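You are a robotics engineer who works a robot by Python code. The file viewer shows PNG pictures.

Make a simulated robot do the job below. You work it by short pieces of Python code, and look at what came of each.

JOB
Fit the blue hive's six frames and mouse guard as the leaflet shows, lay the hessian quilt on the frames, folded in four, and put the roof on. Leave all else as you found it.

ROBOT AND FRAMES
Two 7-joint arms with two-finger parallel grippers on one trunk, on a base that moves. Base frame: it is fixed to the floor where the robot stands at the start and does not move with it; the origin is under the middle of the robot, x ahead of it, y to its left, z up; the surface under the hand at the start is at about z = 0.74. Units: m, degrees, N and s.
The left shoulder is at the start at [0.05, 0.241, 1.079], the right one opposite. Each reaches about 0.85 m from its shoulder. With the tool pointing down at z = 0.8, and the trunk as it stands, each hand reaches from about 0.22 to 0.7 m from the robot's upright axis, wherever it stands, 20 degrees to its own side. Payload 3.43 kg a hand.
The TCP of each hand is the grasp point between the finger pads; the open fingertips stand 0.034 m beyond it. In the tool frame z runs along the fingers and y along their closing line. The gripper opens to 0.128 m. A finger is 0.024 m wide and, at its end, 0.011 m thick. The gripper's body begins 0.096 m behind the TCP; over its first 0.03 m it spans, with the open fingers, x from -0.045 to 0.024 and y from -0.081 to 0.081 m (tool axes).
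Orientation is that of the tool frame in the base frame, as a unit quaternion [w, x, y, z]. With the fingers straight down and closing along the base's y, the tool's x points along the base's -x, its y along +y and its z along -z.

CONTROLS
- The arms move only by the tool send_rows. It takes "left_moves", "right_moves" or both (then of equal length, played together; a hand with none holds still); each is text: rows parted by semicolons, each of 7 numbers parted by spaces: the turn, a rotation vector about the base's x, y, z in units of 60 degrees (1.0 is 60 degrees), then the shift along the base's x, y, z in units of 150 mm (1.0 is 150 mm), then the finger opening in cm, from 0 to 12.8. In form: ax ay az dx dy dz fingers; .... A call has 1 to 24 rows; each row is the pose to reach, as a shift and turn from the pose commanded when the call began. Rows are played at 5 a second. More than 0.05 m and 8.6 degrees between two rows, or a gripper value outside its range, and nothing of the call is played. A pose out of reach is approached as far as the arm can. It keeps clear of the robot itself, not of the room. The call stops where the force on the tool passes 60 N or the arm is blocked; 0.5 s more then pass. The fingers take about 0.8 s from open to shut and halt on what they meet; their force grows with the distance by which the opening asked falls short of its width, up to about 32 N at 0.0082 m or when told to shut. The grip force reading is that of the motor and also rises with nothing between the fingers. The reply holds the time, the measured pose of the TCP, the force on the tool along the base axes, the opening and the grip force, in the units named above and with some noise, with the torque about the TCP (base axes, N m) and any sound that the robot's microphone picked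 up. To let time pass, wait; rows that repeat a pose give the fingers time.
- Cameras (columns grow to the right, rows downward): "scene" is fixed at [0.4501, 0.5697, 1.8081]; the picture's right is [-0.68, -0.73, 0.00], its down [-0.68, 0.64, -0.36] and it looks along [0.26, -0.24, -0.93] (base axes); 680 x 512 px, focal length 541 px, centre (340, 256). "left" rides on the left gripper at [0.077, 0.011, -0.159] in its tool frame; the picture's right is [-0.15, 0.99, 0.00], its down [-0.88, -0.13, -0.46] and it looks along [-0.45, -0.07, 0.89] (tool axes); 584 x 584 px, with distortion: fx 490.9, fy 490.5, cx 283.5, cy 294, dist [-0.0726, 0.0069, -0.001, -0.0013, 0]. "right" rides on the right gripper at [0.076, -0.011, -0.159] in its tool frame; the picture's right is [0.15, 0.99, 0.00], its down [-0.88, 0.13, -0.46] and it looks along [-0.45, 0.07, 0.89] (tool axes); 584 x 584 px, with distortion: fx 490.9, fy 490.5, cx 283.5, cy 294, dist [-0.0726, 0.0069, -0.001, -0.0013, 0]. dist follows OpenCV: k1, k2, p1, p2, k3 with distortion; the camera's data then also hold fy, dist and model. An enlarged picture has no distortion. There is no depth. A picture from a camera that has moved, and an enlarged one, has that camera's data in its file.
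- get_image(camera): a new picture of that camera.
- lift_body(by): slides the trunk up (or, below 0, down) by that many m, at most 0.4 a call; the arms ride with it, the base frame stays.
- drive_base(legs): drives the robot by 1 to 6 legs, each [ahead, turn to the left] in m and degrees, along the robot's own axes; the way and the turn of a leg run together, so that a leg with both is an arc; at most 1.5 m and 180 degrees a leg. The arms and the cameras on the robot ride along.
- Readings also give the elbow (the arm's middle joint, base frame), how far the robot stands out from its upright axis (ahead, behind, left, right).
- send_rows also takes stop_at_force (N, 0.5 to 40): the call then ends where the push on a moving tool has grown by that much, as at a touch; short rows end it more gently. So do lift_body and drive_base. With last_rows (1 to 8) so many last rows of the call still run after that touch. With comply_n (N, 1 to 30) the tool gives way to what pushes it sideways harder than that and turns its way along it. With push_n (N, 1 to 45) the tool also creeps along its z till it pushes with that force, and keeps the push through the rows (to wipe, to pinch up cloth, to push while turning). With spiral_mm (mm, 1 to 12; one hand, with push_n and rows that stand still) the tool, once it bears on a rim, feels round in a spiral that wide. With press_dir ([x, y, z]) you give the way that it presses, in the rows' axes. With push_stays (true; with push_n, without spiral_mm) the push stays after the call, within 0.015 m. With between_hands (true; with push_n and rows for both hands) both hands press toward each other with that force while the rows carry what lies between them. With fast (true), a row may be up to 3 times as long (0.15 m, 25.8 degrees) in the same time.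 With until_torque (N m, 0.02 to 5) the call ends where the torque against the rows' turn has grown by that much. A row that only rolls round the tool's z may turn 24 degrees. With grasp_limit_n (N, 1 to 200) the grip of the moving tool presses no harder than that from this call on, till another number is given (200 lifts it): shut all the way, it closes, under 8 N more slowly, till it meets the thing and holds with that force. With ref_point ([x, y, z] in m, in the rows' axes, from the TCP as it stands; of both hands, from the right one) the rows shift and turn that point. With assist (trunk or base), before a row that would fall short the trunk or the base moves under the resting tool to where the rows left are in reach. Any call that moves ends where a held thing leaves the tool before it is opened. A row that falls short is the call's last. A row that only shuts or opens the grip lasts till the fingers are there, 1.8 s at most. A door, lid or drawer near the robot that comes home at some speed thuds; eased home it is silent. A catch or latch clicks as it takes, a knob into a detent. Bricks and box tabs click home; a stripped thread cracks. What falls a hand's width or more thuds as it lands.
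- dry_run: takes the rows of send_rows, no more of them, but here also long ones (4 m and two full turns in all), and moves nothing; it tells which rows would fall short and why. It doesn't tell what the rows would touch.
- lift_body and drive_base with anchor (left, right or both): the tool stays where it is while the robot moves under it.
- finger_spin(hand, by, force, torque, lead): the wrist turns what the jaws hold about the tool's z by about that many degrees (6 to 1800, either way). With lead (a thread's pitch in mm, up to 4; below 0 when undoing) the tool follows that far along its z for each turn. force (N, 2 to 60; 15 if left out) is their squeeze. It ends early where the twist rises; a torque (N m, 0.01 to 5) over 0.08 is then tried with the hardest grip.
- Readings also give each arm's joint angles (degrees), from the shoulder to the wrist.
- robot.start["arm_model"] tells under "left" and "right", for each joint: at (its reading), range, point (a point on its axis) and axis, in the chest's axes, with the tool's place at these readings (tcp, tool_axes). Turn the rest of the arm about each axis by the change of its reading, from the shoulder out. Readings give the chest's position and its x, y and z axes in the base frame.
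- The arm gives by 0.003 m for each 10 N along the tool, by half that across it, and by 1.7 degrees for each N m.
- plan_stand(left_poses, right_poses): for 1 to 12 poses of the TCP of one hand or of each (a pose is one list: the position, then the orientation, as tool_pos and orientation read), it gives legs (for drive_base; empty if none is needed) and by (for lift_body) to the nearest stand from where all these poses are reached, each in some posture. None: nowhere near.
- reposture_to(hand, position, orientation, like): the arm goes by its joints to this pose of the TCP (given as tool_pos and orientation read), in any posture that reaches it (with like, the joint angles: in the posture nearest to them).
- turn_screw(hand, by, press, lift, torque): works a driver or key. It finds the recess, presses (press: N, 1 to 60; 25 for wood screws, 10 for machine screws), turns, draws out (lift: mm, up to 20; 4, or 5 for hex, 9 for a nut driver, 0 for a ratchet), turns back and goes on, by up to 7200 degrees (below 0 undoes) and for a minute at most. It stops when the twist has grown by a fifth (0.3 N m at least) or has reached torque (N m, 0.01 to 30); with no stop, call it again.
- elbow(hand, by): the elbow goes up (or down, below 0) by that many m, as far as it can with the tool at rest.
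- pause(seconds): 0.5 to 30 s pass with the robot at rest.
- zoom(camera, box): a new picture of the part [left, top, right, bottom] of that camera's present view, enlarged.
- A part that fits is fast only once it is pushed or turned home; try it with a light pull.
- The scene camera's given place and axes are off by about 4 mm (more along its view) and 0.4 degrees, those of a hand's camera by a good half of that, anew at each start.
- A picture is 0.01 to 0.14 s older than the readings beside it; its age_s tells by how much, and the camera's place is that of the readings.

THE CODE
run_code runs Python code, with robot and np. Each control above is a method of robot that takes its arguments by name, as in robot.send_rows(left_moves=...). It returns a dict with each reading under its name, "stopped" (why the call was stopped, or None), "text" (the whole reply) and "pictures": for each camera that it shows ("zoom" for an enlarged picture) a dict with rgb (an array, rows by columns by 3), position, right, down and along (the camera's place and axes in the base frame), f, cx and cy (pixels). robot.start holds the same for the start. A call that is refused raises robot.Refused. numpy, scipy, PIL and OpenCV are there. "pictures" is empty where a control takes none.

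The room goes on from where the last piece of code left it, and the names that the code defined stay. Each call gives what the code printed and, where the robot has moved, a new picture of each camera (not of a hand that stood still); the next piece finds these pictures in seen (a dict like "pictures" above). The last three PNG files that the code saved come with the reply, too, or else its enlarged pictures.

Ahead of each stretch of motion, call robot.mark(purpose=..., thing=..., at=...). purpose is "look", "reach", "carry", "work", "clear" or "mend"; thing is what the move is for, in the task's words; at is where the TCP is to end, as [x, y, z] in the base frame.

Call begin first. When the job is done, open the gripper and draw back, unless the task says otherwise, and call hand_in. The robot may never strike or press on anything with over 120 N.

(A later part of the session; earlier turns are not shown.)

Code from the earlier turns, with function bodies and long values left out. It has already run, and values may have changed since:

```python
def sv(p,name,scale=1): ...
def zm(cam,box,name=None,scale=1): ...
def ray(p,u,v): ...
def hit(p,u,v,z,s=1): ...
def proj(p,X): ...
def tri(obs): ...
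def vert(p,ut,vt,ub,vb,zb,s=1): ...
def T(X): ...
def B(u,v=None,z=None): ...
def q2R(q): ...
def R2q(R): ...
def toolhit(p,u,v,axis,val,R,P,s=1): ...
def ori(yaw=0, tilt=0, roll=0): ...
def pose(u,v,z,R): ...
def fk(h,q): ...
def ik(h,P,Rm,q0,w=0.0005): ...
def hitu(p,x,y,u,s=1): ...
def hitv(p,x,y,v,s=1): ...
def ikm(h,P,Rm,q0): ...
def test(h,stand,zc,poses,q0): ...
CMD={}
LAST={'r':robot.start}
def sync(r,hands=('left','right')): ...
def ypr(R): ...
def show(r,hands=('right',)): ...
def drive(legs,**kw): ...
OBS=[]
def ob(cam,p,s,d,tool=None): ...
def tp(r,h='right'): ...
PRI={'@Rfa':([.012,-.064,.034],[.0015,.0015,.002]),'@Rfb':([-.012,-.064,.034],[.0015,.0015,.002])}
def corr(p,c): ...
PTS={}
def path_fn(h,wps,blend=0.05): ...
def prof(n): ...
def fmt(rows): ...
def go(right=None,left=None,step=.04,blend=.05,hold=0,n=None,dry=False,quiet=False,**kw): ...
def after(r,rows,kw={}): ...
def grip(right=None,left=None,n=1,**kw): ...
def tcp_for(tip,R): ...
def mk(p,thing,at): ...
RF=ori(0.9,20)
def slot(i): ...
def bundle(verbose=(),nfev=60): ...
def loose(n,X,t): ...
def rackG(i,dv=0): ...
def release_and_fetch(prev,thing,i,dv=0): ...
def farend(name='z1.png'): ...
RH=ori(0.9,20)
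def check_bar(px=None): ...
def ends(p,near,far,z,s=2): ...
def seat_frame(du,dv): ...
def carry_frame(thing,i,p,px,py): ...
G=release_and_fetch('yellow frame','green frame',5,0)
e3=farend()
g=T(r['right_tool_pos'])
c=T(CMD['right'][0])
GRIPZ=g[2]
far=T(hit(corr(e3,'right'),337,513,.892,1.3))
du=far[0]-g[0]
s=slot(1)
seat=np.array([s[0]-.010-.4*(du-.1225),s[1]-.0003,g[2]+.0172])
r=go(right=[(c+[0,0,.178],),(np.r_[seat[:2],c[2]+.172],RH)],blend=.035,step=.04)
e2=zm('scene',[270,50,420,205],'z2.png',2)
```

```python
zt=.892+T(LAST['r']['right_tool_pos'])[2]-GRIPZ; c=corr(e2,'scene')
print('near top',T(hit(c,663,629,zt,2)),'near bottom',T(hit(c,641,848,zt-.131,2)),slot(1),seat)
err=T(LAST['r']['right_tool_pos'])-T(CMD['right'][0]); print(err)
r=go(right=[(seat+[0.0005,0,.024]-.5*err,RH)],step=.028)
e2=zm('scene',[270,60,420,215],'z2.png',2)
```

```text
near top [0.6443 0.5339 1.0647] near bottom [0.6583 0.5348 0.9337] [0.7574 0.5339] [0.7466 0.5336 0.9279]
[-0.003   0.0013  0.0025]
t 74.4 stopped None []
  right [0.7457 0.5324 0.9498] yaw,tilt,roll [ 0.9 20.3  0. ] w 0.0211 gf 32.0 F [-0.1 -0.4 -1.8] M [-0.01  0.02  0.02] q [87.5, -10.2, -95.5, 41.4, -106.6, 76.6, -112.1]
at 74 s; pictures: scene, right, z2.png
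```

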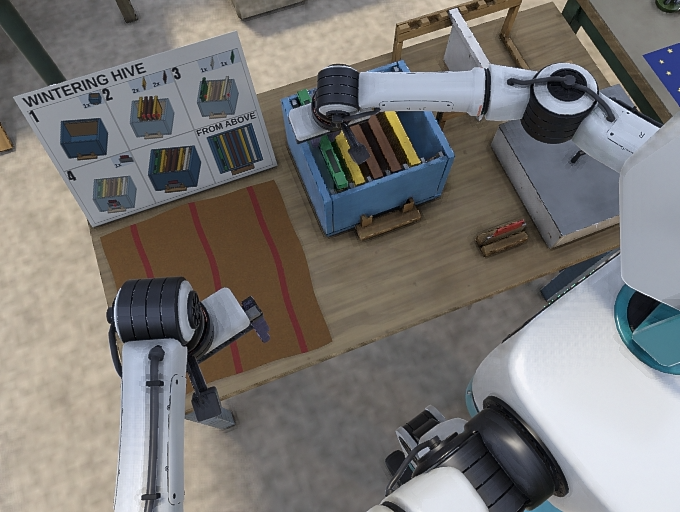

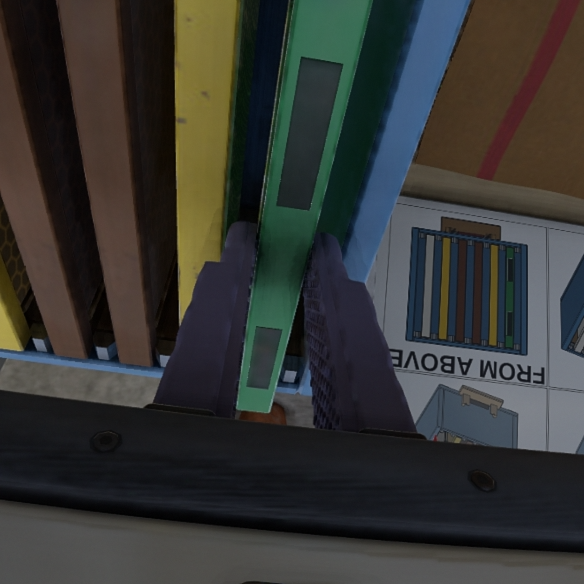

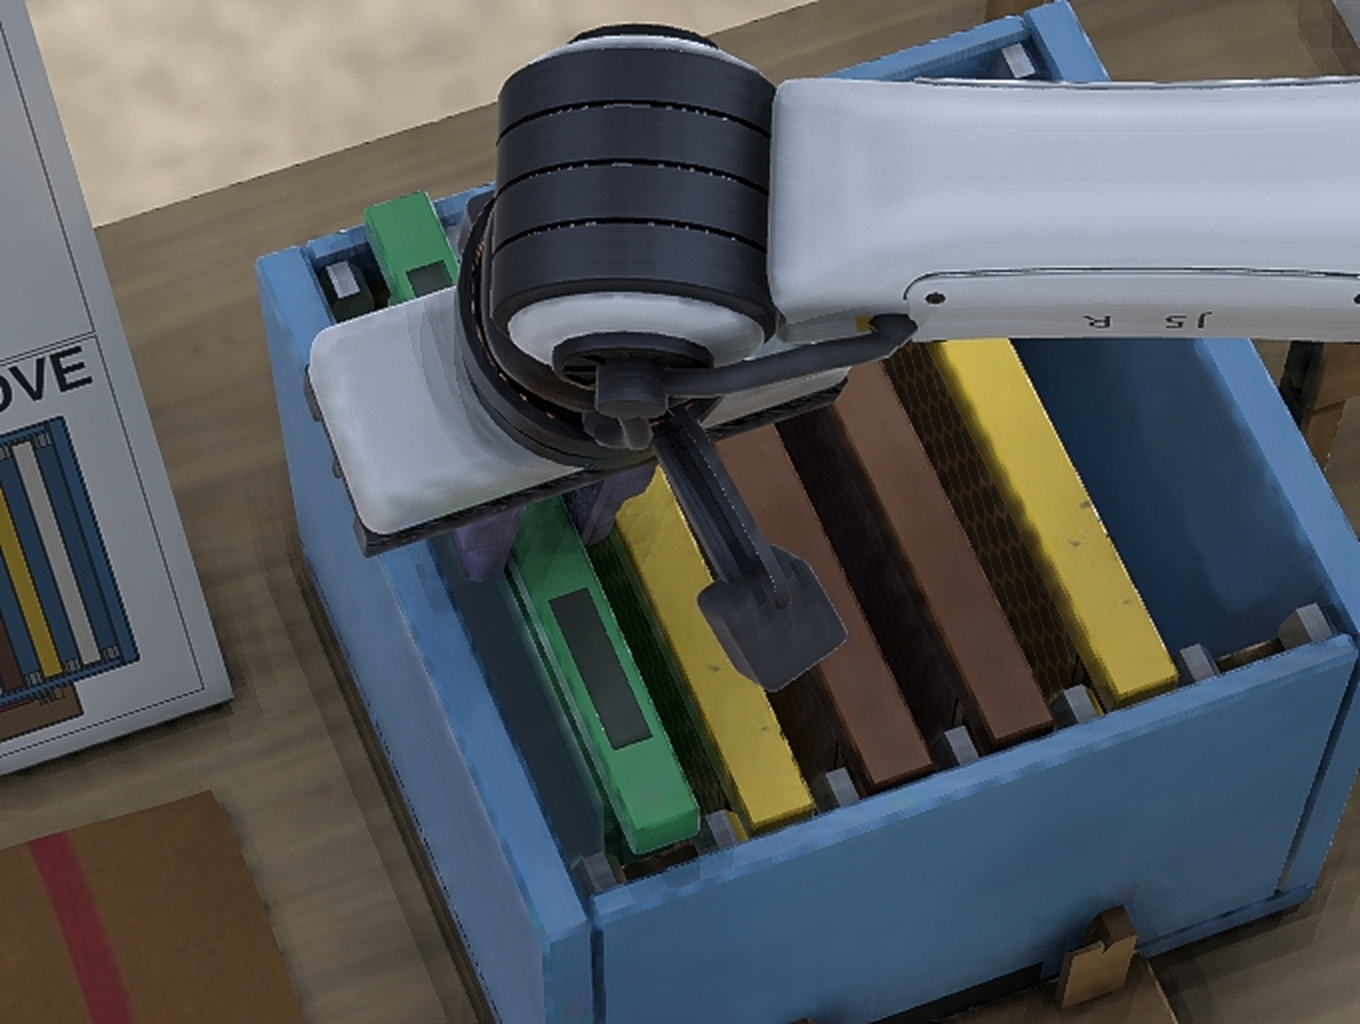

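```python
zt=.892+T(LAST['r']['right_tool_pos'])[2]-GRIPZ
m2=ends(e2,(783,817),(783,817),.909); m1=ends(e2,(666,819),(396,200),zt)
du=slot(1)[0]-.0003-m1[0]; dv=slot(1)[1]-m1[1]; print(du,dv)
assert abs(du)<.004 and abs(dv)<.003
seat_frame(du,dv)
e2=zm('scene',[270,60,420,215],'z2.png',1.6)
```

```text
[0.6464 0.4963 0.909 ] [0.6464 0.4963 0.909 ] mid [0.6464 0.4963 0.909 ] len 0.0
[0.6463 0.5319 0.9311] [0.8688 0.534  0.9311] mid [0.7575 0.533  0.9311] len 0.22245241784923175
-0.0004499496257849289 0.0009440505393146781
  resync right 0.0065
t 76.3 stopped stopped in row 6 (right hand): the force on the tool changed by as much as was asked; the commanded pose now lies on the row's line, as far along as the tool got []
  right [0.7468 0.5328 0.9292] yaw,tilt,roll [ 0.8 20.1  0. ] w 0.0211 gf 31.9 F [0.7 0.5 0.2] M [-0.   -0.15  0.04] q [85.5, -11.0, -96.5, 39.8, -107.4, 74.6, -112.3]
height over seat 0.0013000000000000789
at 76 s; pictures: scene, right, z2.png
```

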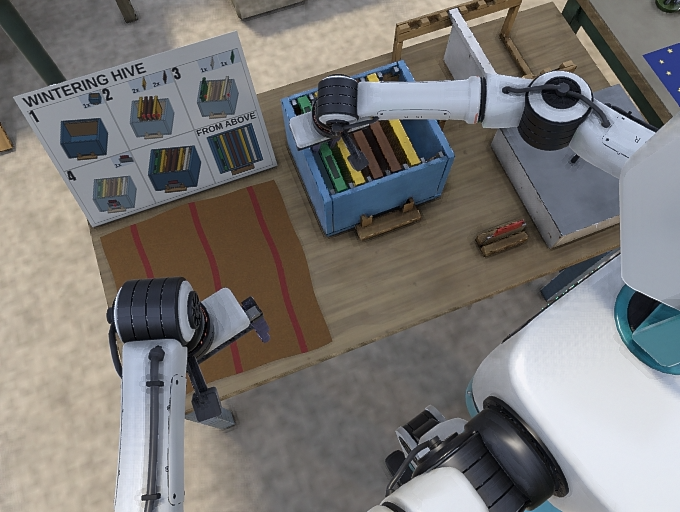

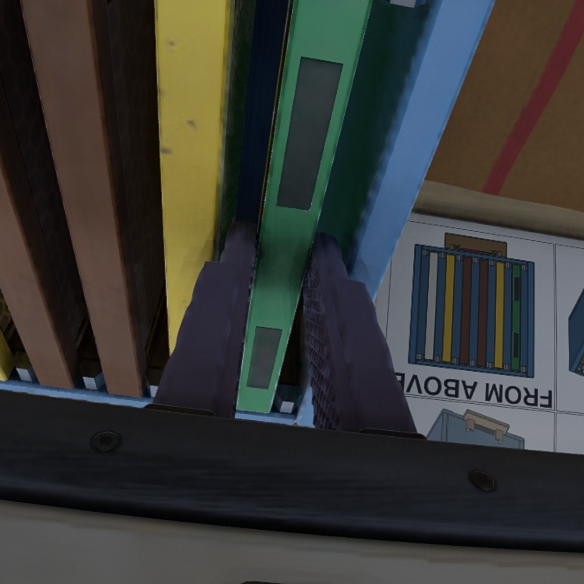

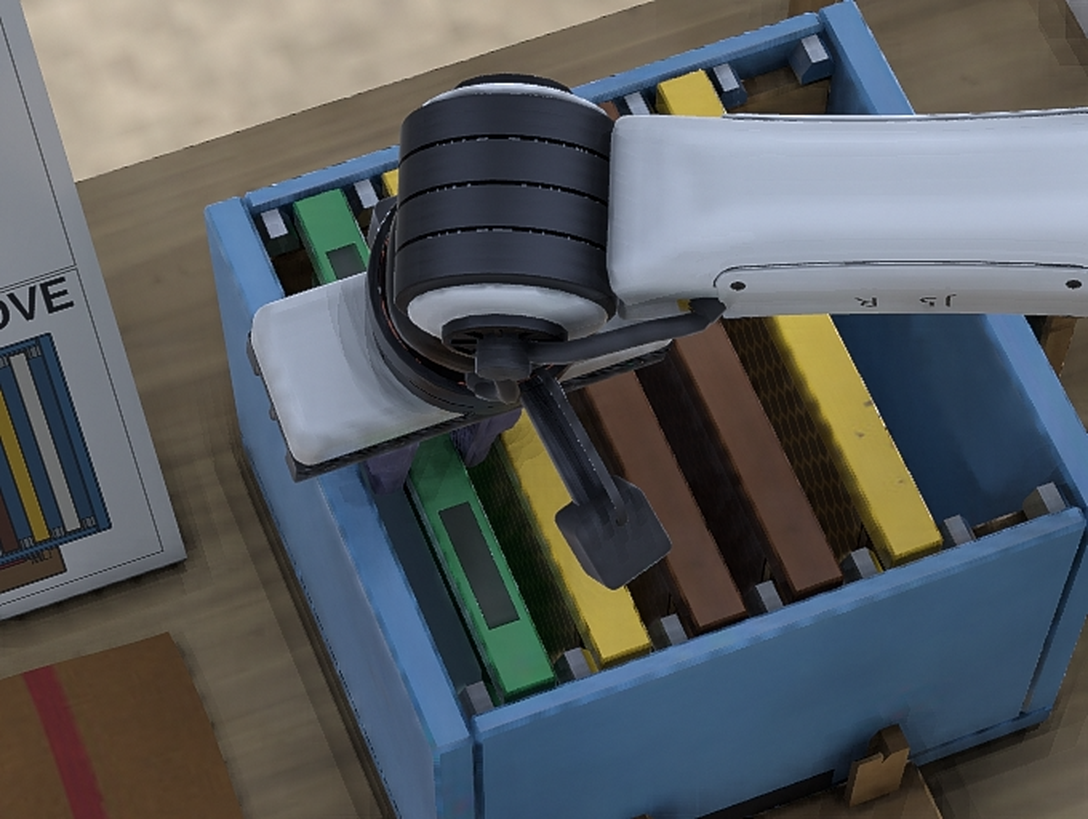

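```python
G=release_and_fetch('green frame','white frame',3,-.0008)
```

```text
t 76.9 stopped None []
  right [0.7454 0.5337 0.9291] yaw,tilt,roll [ 1.  20.1 -0.4] w 0.0274 gf 0.1 F [ 0.4 -0.7  0.1] M [-0.01  0.04 -0.02] q [85.4, -11.6, -96.5, 38.8, -107.2, 75.0, -112.8]
t 80.2 stopped None []
  right [0.865  0.145  0.9294] yaw,tilt,roll [ 0.9 20.  -0. ] w 0.0343 gf 0.0 F [ 0.  -0.9  0.3] M [ 0.05  0.01 -0.02] q [85.3, 43.2, -93.7, 64.5, -102.4, 66.2, -142.2]
at 80 s; pictures: scene, right
```

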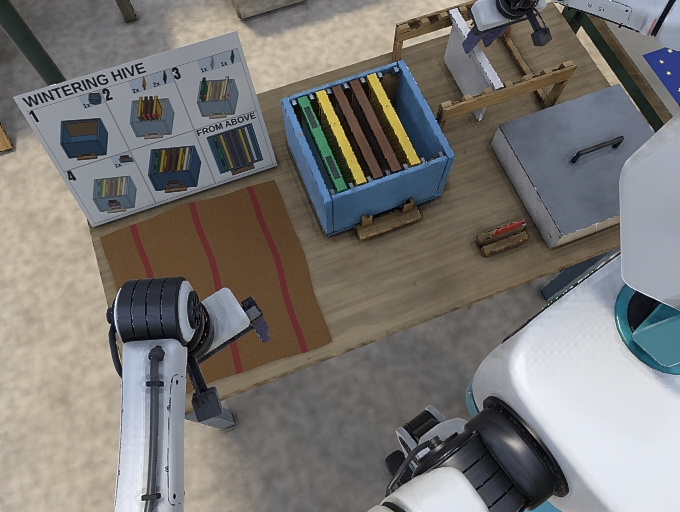

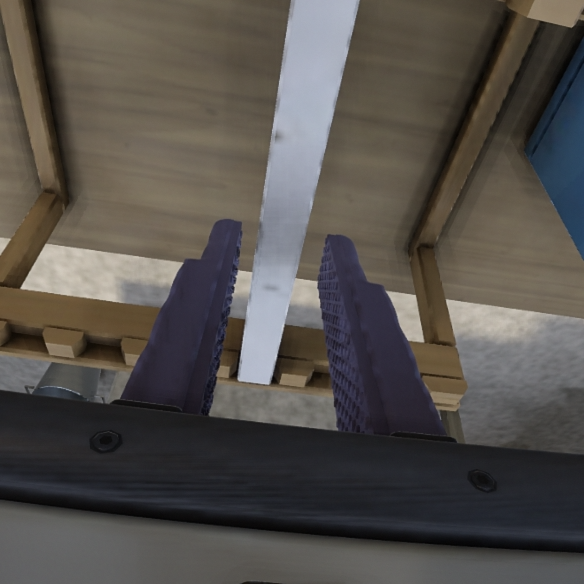

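```python
r=go(right=[(G+[0,-.0005,0],RF,3.4)],step=.012)
r=grip(right=0)
e3=farend()
```

```text
t 81.0 stopped None []
  right [0.863  0.1458 0.909 ] yaw,tilt,roll [ 0.9 19.9 -0. ] w 0.0343 gf 0.0 F [ 0.5  0.3 -0.2] M [-0.01 -0.02  0.02] q [83.2, 42.5, -94.0, 63.3, -103.0, 63.9, -142.1]
t 81.8 stopped None []
  right [0.8629 0.1458 0.909 ] yaw,tilt,roll [ 0.9 19.9 -0. ] w 0.0192 gf 31.6 F [-1.  -0.1  0.3] M [ 0.   -0.11 -0.03] q [83.2, 42.5, -94.0, 63.3, -103.0, 63.9, -142.1]
at 82 s; pictures: scene, right, z1.png
```

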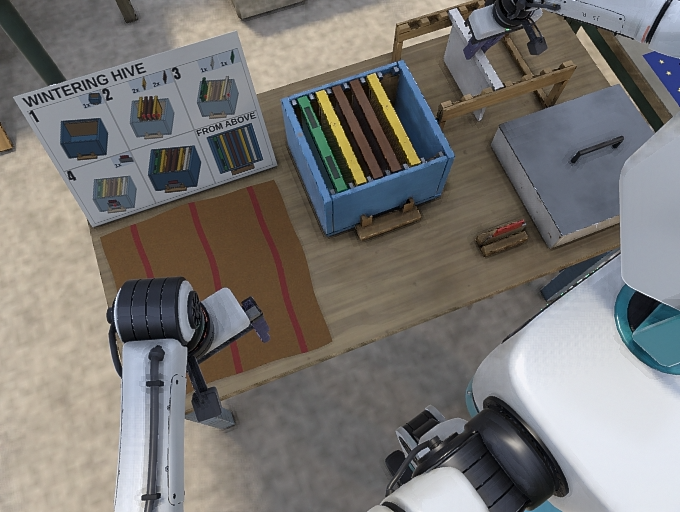

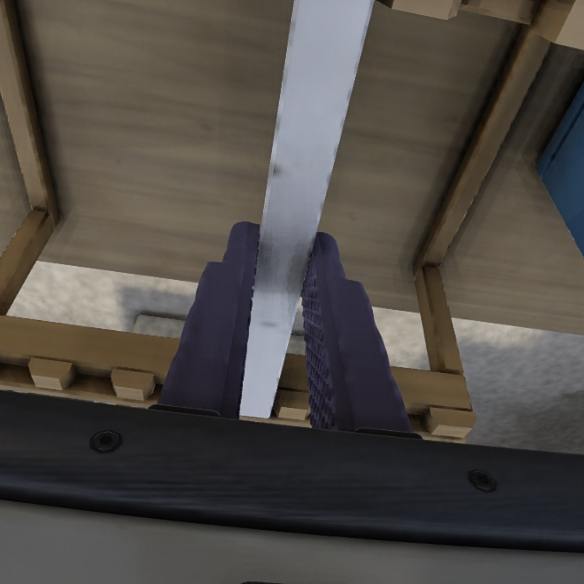

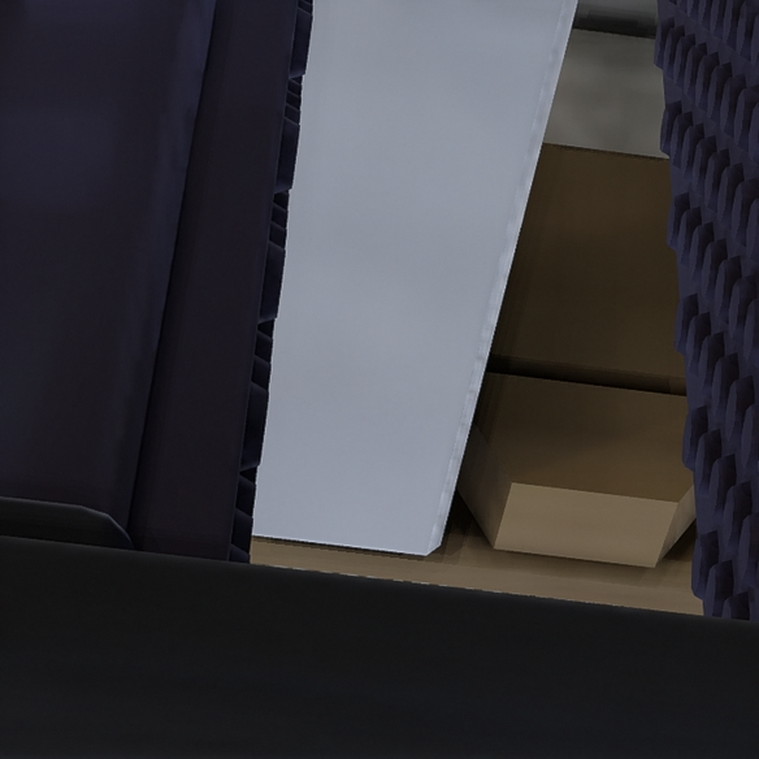

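```python
seat=carry_frame('white frame',6,e3,343,547)
e2=zm('scene',[325,45,475,195],'z2.png',2)
```

```text
far [0.9862 0.1474 0.892 ] du 0.12324543925903841 dv 0.0016725473286172965 err [-0.0011  0.0022  0.0001]
t 84.6 stopped None []
  right [0.7522 0.3505 1.0806] yaw,tilt,roll [ 0.9 19.8 -0.2] w 0.0192 gf 32.7 F [ 0.1 -0.2 -1.4] M [ 0.   -0.01  0.02] q [101.5, 25.8, -90.6, 81.3, -99.1, 88.8, -111.6]
t 86.5 stopped None []
  right [0.7485 0.3498 0.9494] yaw,tilt,roll [ 0.9 19.8 -0.2] w 0.0192 gf 32.2 F [-0.5 -0.1 -1.5] M [ 0.01  0.01 -0.03] q [89.5, 27.0, -96.8, 84.6, -109.2, 77.1, -105.9]
seat [0.7503 0.3476 0.9262]
at 86 s; pictures: scene, right, z2.png
```

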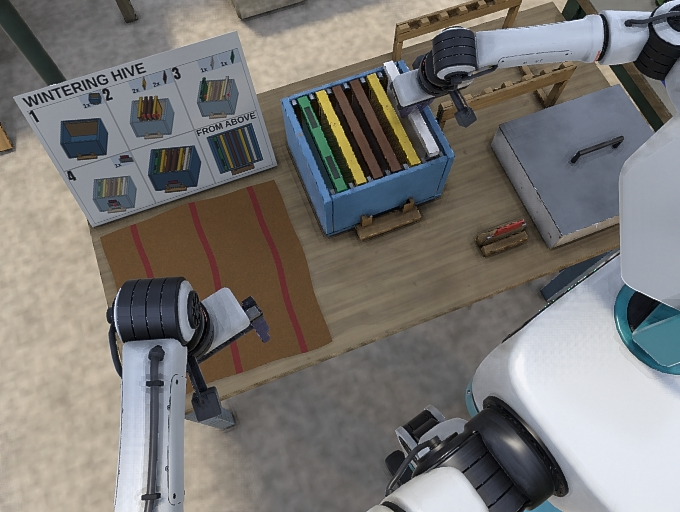

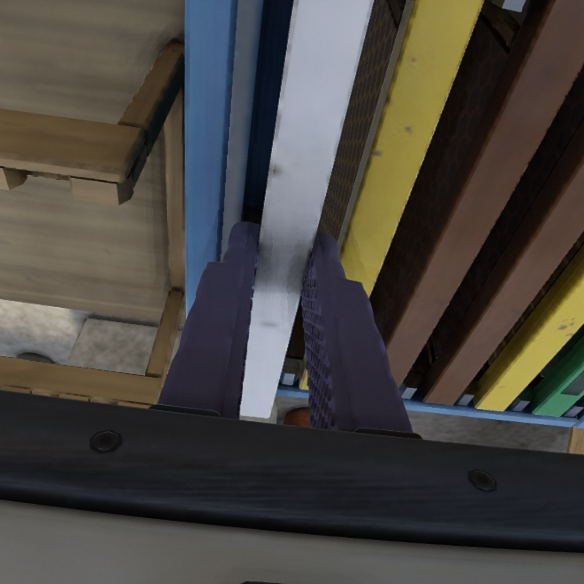

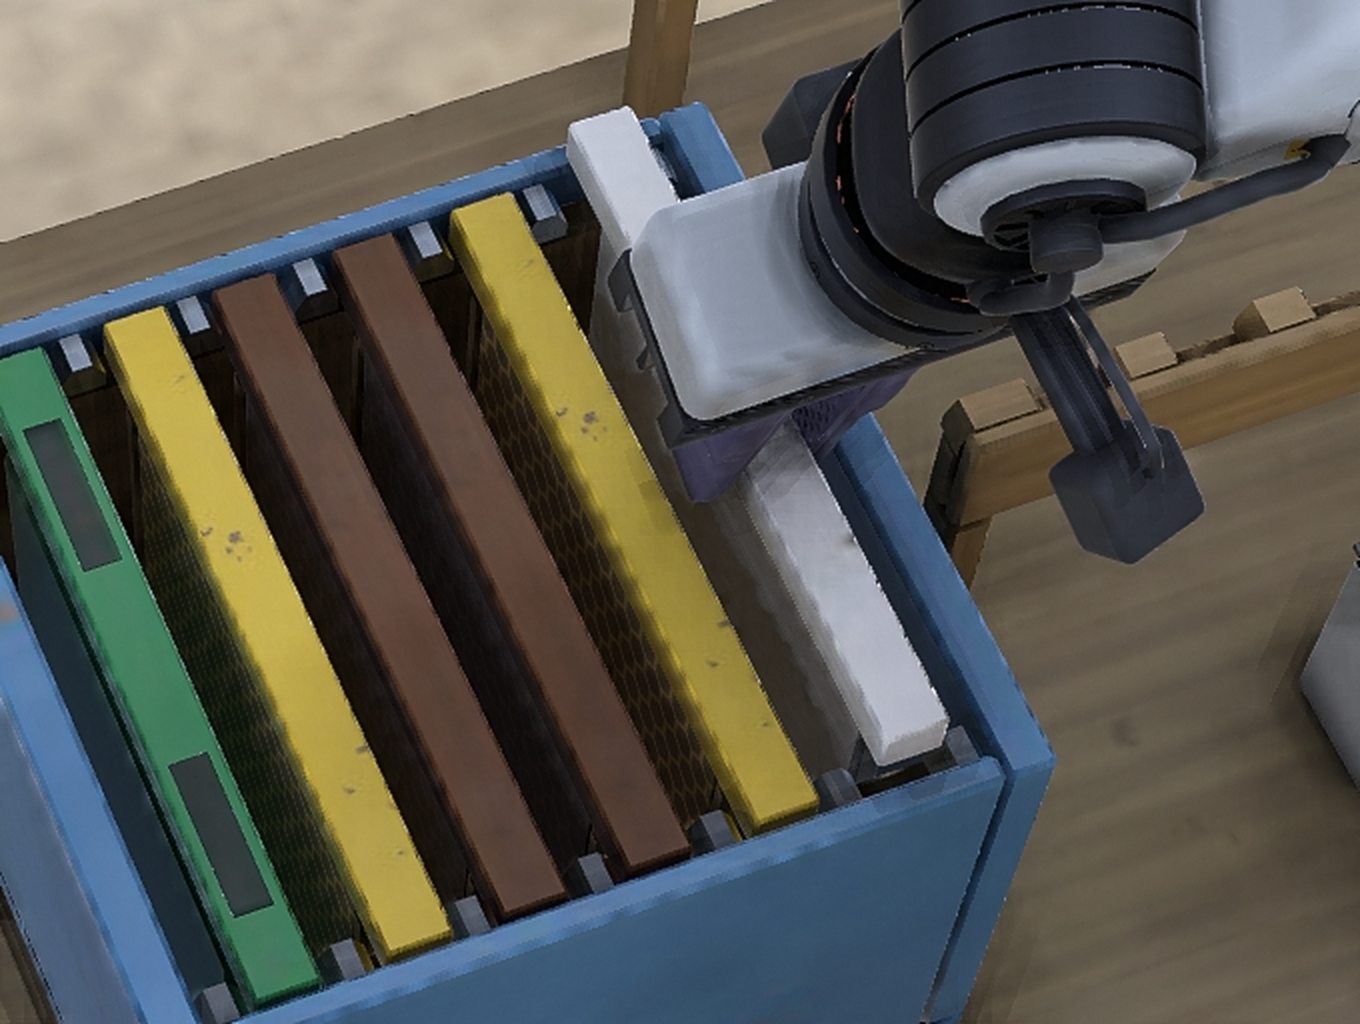

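```python
zt=.892+T(LAST['r']['right_tool_pos'])[2]-GRIPZ
m5=ends(e2,(787,813),(482,203),.909); m6=ends(e2,(916,730),(600,117),zt)
du=slot(6)[0]-.0007-m6[0]; dv=slot(6)[1]-m6[1]; print(du,dv)
assert abs(du)<.004 and abs(dv)<.003
seat_frame(du,dv)
e2=zm('scene',[325,45,475,195],'z2.png',1.6)
```

```text
[0.6488 0.3829 0.909 ] [0.8724 0.3855 0.909 ] mid [0.7606 0.3842 0.909 ] len 0.22361736190998593
[0.6487 0.3479 0.9324] [0.8716 0.3498 0.9324] mid [0.7602 0.3488 0.9324] len 0.22293332200166127
-0.000259737556226991 -0.0009409614140095113
  resync right 0.0057
t 88.4 stopped stopped in row 6 (right hand): the force on the tool changed by as much as was asked; the commanded pose now lies on the row's line, as far along as the tool got []
  right [0.7481 0.3472 0.9264] yaw,tilt,roll [ 1.  19.9 -0.1] w 0.0192 gf 32.4 F [-0.3  2.6 -1.1] M [ 0.1  -0.    0.07] q [87.4, 27.1, -97.8, 84.4, -111.0, 74.9, -105.3]
height over seat 0.00019999999999997797
at 88 s; pictures: scene, right, z2.png
```

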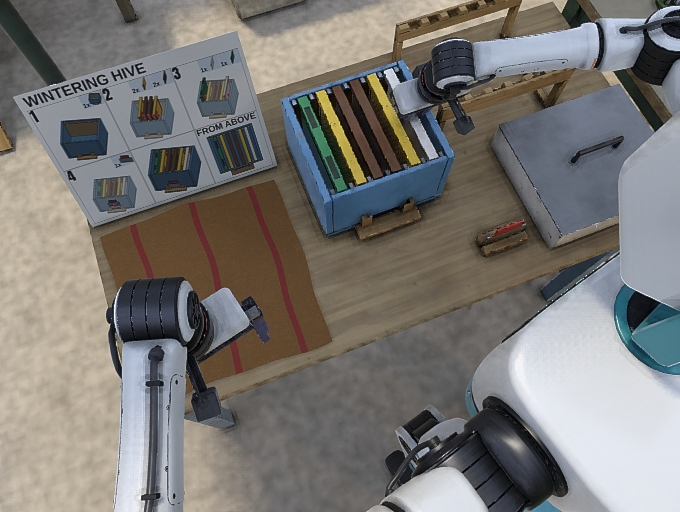

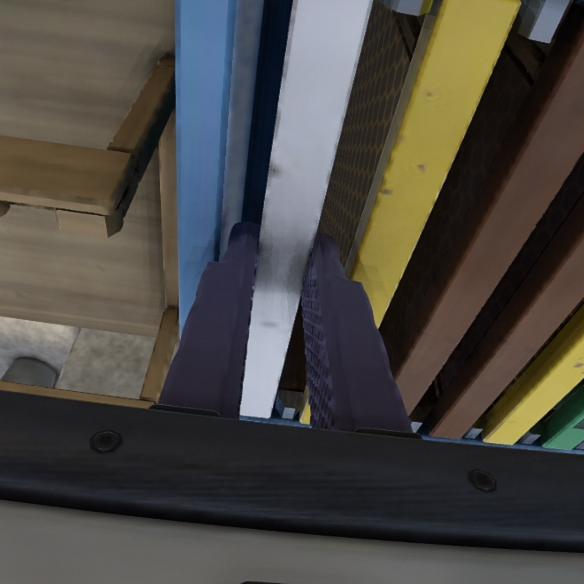

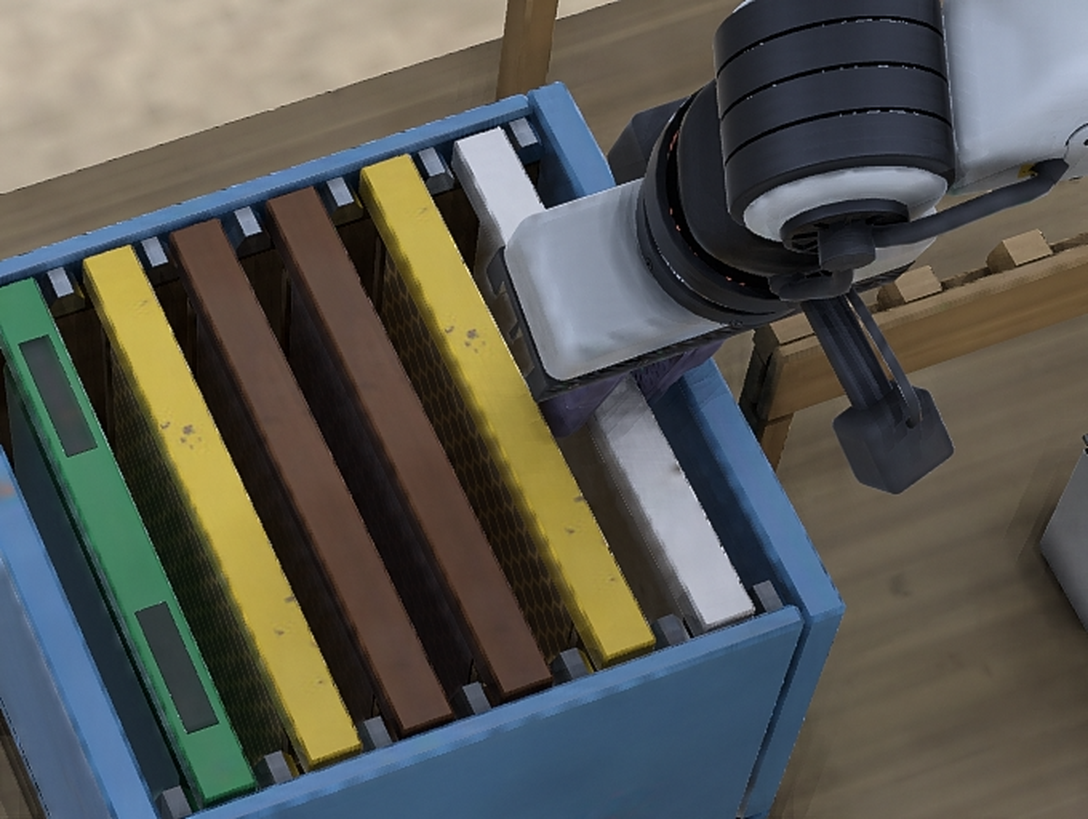

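```python
RG=ori(0.8,8)
def tcp_corner(c,R): # TCP for the leading tip corner (middle between the fingers) at c
    return T(B(c)-R.apply([-.012,0,.0335]))
GG=tcp_corner([.5028,.2273,.7915],RG); print(GG)
p=T(CMD['right'][0])
path=[(p+[0,0,.018],None,2.7),(p+[0,0,.06],None,2.8),([.56,.25,.975],RG,7.0),(GG+[0,0,.09],RG,7.6),(GG+[0,0,.04],RG,7.6)]
mk('clear','white frame',p+[0,0,.05])
grip(right=2.6)
r=go(right=path,blend=[.005,.03,.05,.03],dry=True)
if 'every row' in r['text']:
    mk('reach','mouse guard',GG)
    r=go(right=path,blend=[.005,.03,.05,.03])
```

```text
[0.4863 0.2271 0.823 ]
t 89.2 stopped None []
  right [0.7491 0.3456 0.9258] yaw,tilt,roll [ 0.9 20.   0.1] w 0.0258 gf 0.2 F [ 0.5  3.3 -1.2] M [0.11 0.   0.04] q [87.3, 27.2, -97.7, 84.3, -111.0, 74.7, -105.4]
13 rows; every row is in reach
t 92.2 stopped None []
  right [0.4869 0.2256 0.862 ] yaw,tilt,roll [ 0.5  8.1 -0.1] w 0.0759 gf 0.0 F [-0.1  0.4  0.5] M [-0.01 -0.02  0.02] q [78.4, 54.2, -106.0, 138.1, -122.0, 80.4, -77.7]
at 92 s; pictures: scene, right
```

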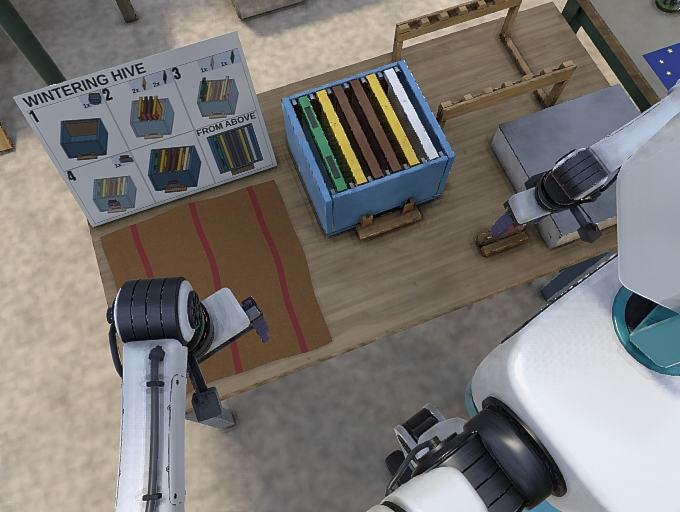

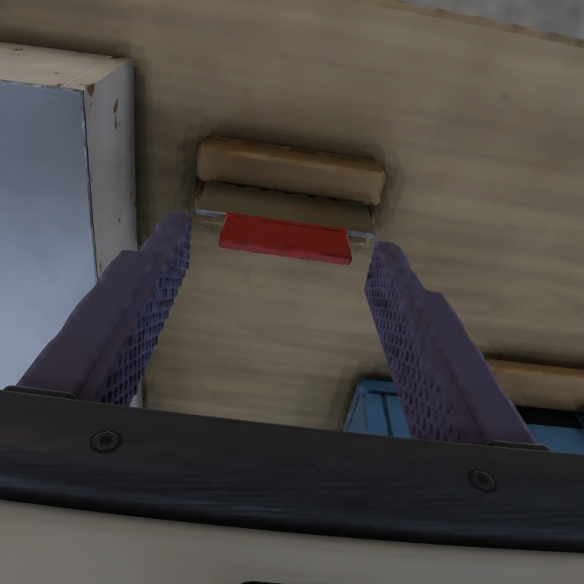

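```python
t5=tp(LAST['r'])
g1=zm('right',[170,115,400,345],'z1.png',2)
g2=zm('scene',[465,190,555,265],'z2.png',1.6)
g3=zm('scene',[275,50,465,205],'z3.png',2)
```

```text
at 92 s; pictures: z1.png, z2.png, z3.png
```

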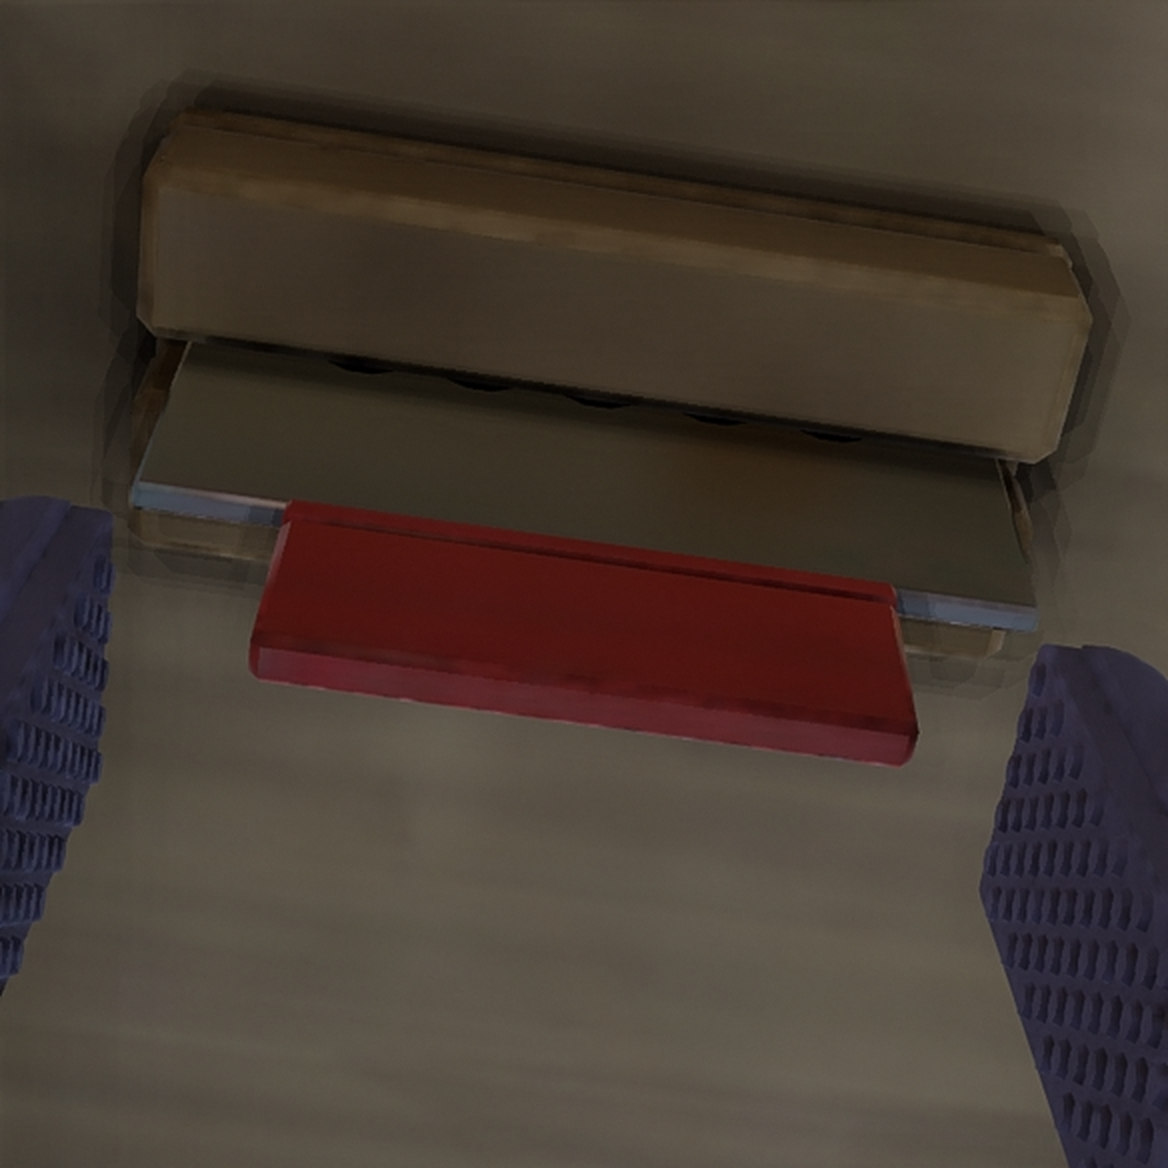

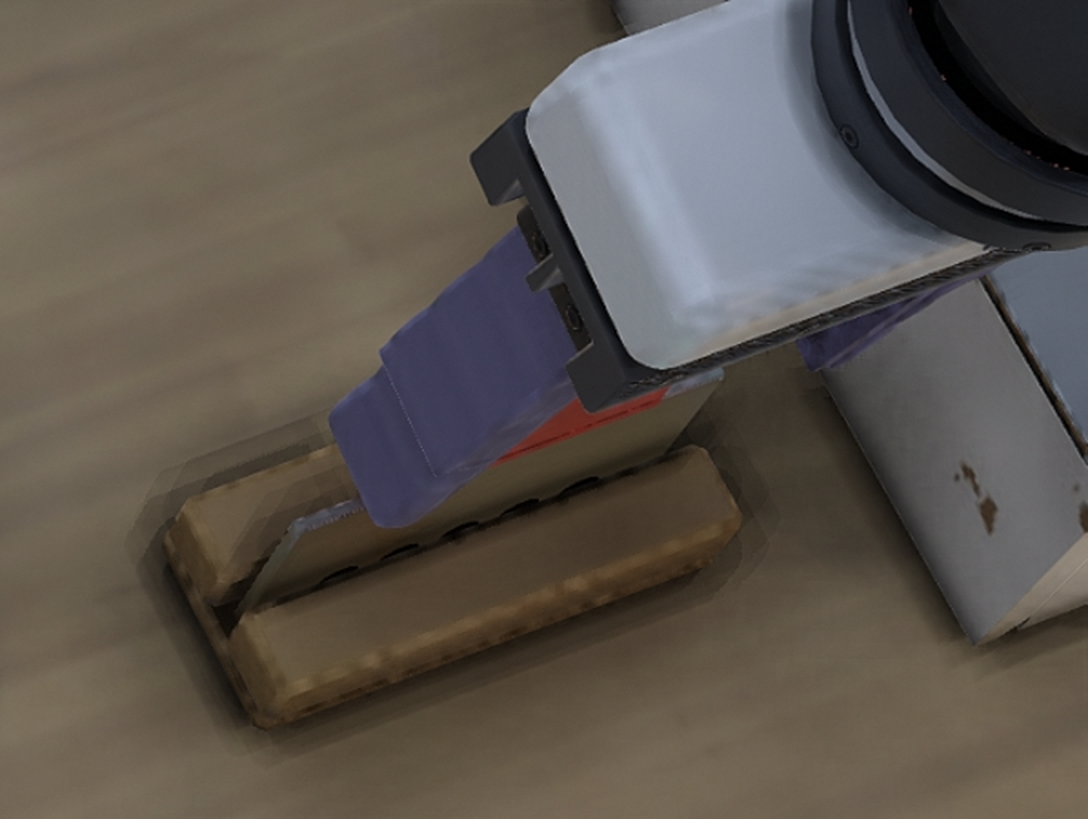

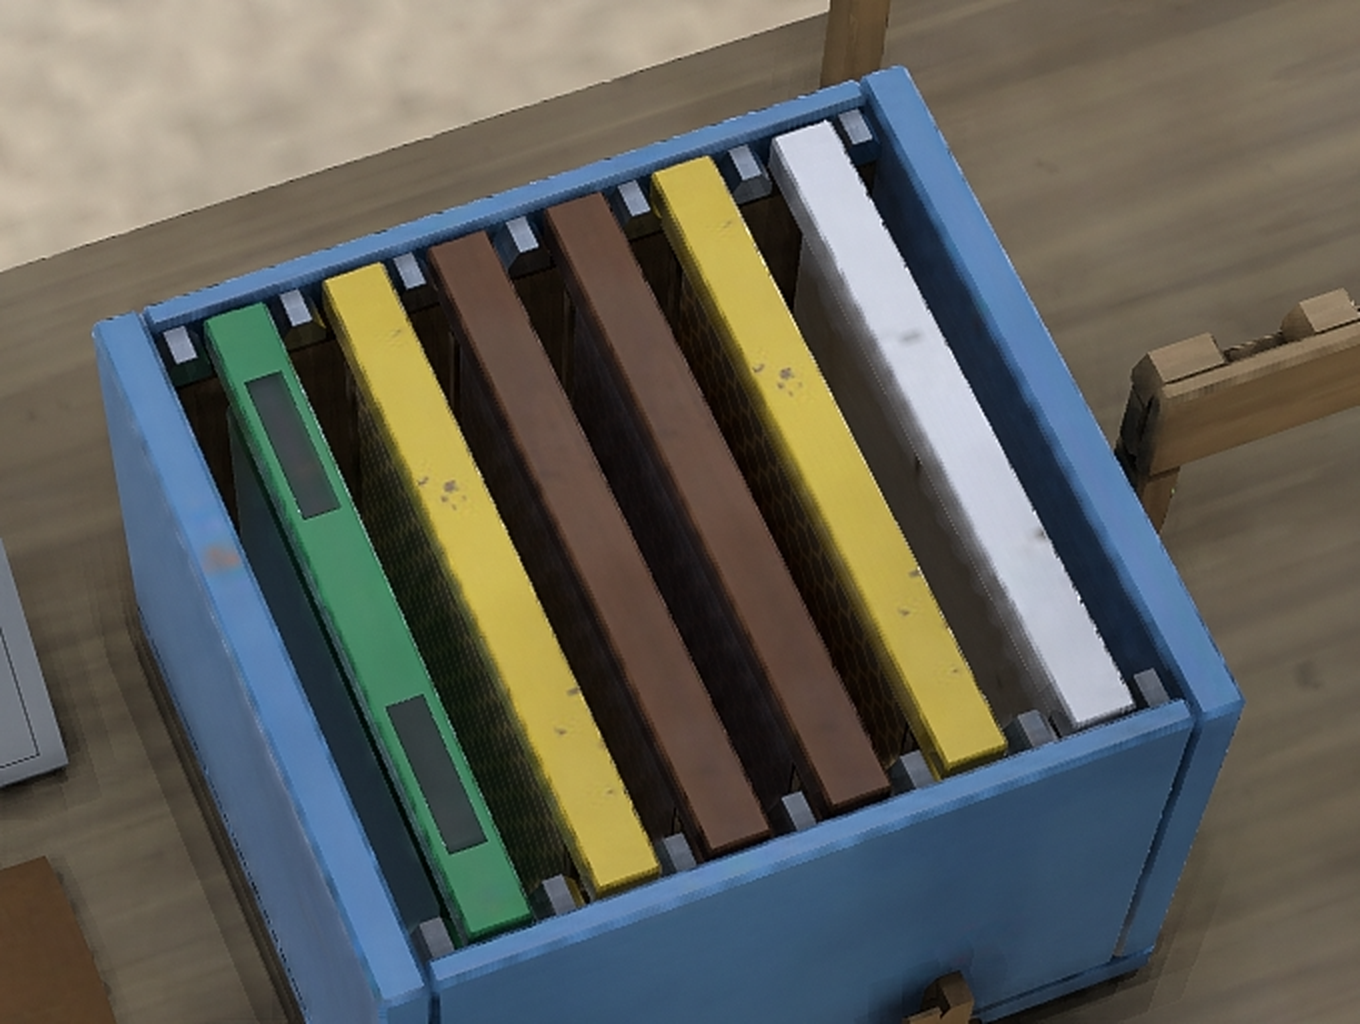

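```python
ob('right',g1,2,{'plL':(1037,612),'plR':(134,482),'tabL':(917,730),'tabR':(252,640),'@Lg':(1045,647),'@Rg':(111,511),'@Lg2':(981,885)})
for i,o in enumerate(OBS):
    if o[4] in('@Lg','@Rg','@Lg2'): OBS[i]=o[:5]+(t5,)
PRI['@Lg']=([.0114,.0388,.033],[.0007,.0005,.001]);PRI['@Rg']=([.0114,-.0388,.033],[.0007,.0005,.001]);PRI['@Lg2']=([-.012,.0385,.033],[.0007,.0007,.001])
bundle(['plL','plR','tabL','tabR','gLi','gRi','gLt','gRt','gLb','gRb','wL','wR','cFL','@Lg','@Rg','@Lg2','f3'])
c=corr(g1,'right'); zt=(PTS['tabL'][2]+PTS['tabR'][2])/2+.0007
print('tab back',T(hit(c,905,765,zt,2)),T(hit(c,258,680,zt,2)))
zp=PTS['plL'][2]; print('plate back',T(hit(c,1037,631,zp,2)),T(hit(c,132,505,zp,2)))
```

```text
scene [-0.004   0.0032 -0.0019] [ 0.0488 -0.3293 -0.4921]
right [ 0.0013 -0.0026  0.0018] [-0.115  -0.1145 -0.1832]
left [0.0007 0.0002 0.0017] [-0.0146  0.0172  0.1587]
@Lg [0.0111 0.0387 0.0329]
@Lg2 [-0.0117  0.0384  0.0333]
@Rg [ 0.0113 -0.0386  0.033 ]
cFL [0.6354 0.5721 0.9087]
f3 [0.6585 0.4389 0.9059]
gLb [0.6254 0.4741 0.7552]
gLi [0.6284 0.4738 0.7883]
gLt [0.6254 0.4963 0.7933]
gRb [0.6279 0.4004 0.7509]
gRi [0.629  0.4012 0.7889]
gRt [0.6291 0.3787 0.7862]
plL [0.4979 0.2729 0.7867]
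plR [0.4985 0.1829 0.7877]
tabL [0.4968 0.2575 0.8157]
tabR [0.4977 0.1982 0.8158]
wL [0.6366 0.5579 0.7552]
wR [0.6416 0.317  0.7517]
tab back [0.5003 0.2579 0.8164] [0.5014 0.1992 0.8164]
plate back [0.5002 0.274  0.7867] [0.5014 0.1828 0.7867]
at 92 s; pictures: none, as the robot has not moved
```

```python
RG=ori(1.0,6.5)
err=T(LAST['r']['right_tool_pos'])-T(CMD['right'][0]); print(err)
GG=tcp_corner([.5026,.2280,.7915],RG); print(GG)
mk('reach','mouse guard',GG)
r=go(right=[(GG-.5*err,RG,7.2)],step=.014)
g1=zm('right',[150,150,420,420],'z1.png',2)
```

```text
[ 0.0007 -0.0014 -0.001 ]
[0.4869 0.2277 0.8234]
t 93.5 stopped None []
  right [0.4869 0.2277 0.8252] yaw,tilt,roll [ 1.1  6.7 -0.2] w 0.0728 gf 0.1 F [-0.7 -1.2  2.6] M [ 0.05 -0.04  0.  ] q [73.9, 52.4, -108.2, 133.3, -125.9, 76.6, -79.0]
at 94 s; pictures: scene, right, z1.png
```

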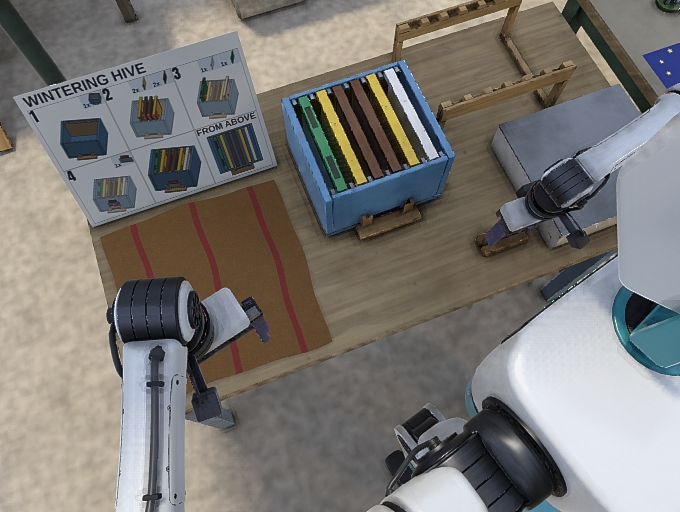

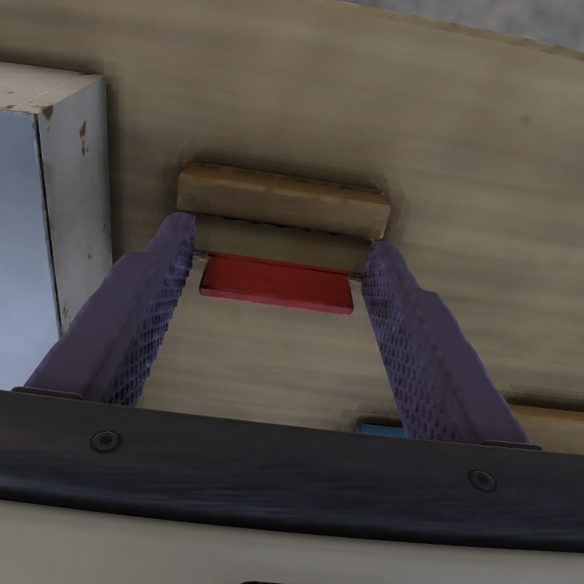

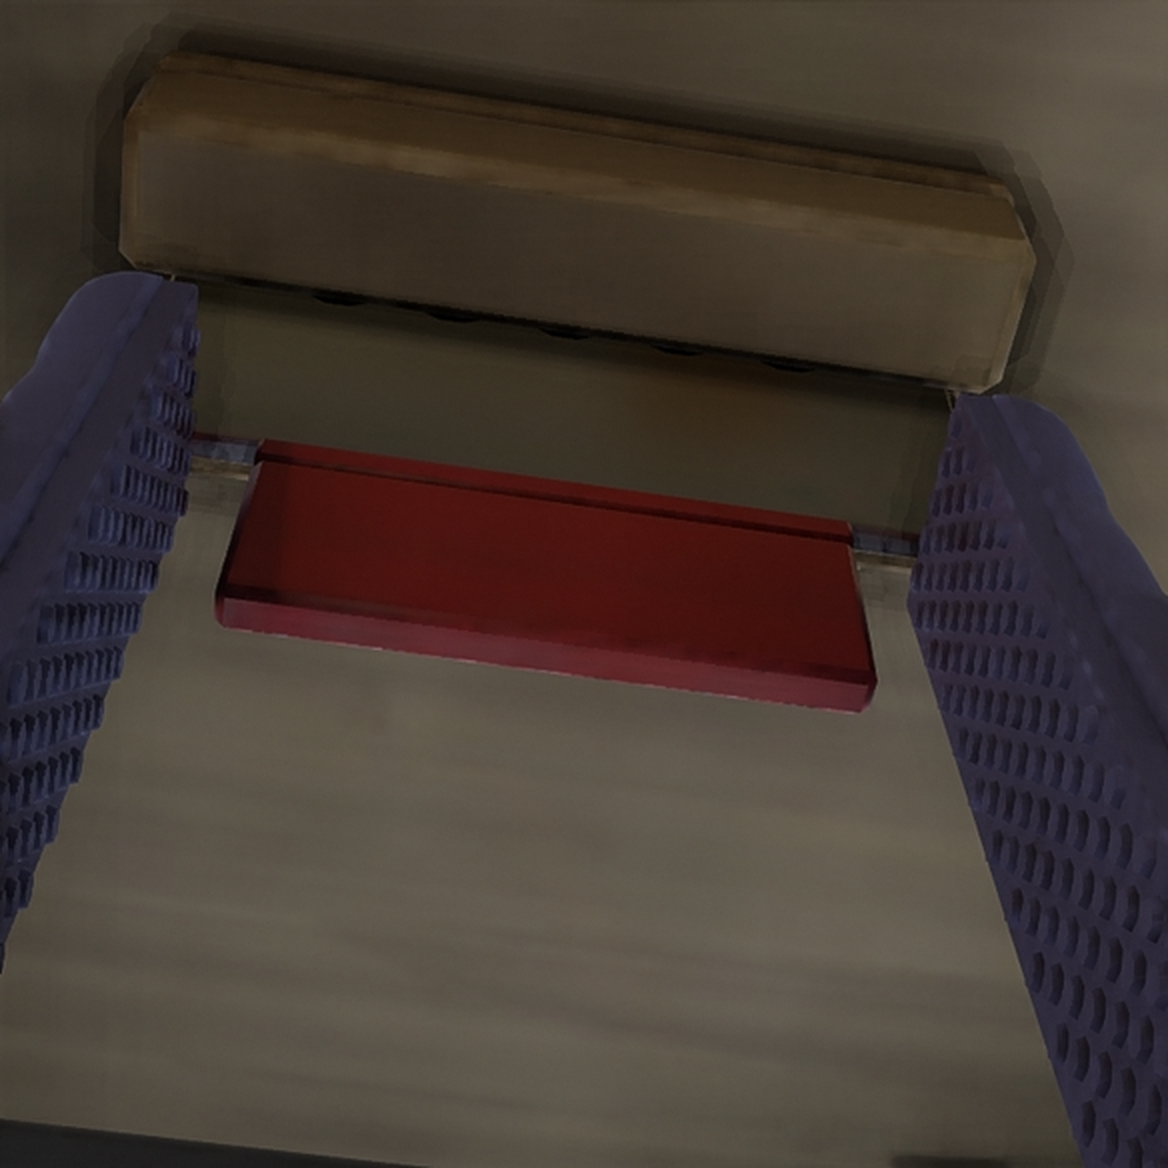

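```python
def force(h='right',n=4):
    F=[];P=[]
    for i in range(n):
        r=robot.get_image(camera=h)
        if h+'_force' not in r: print(r.keys()); return
        F.append(T(r[h+'_force'])); P.append(T(r[h+'_tool_pos']))
    print(np.mean(F,0),np.mean(P,0),r['t']); return r
force()
t6=tp(LAST['r']); c=corr(g1,'right')
for n in ['plL','plR','tabL','tabR']: print(n,proj(c,PTS[n])*2)
for nm,(q1,q2) in {'tabR':((252,640),(218,594)),'tabL':((917,730),(877,680)),'notchL':((895,600),(853,535)),'notchR':((287,515),(255,455))}.items(): pass
print('corner',proj(c,t6[0]+t6[1].apply([-.0117,.0369,.0333]))*2,T(t6[0]+t6[1].apply([-.0117,.0369,.0333])))
print('plate back edge by height',[T(hit(c,885,556,z,2)) for z in (.787,.790,.793)])
g2=zm('scene',[470,205,540,260],'z2.png',1.6)
```

```text
dict_keys(['stopped', 'text', 'taken', 'pictures'])
plL [984.2496 540.4014]
plR [106.0958 415.2039]
tabL [866.1646 672.4493]
tabR [212.6327 583.9971]
corner [904.5826 594.5691] [0.5016 0.2648 0.7934]
plate back edge by height [array([0.5013, 0.2633, 0.787 ]), array([0.4995, 0.2625, 0.79  ]), array([0.4977, 0.2618, 0.793 ])]
at 94 s; pictures: z2.png
```

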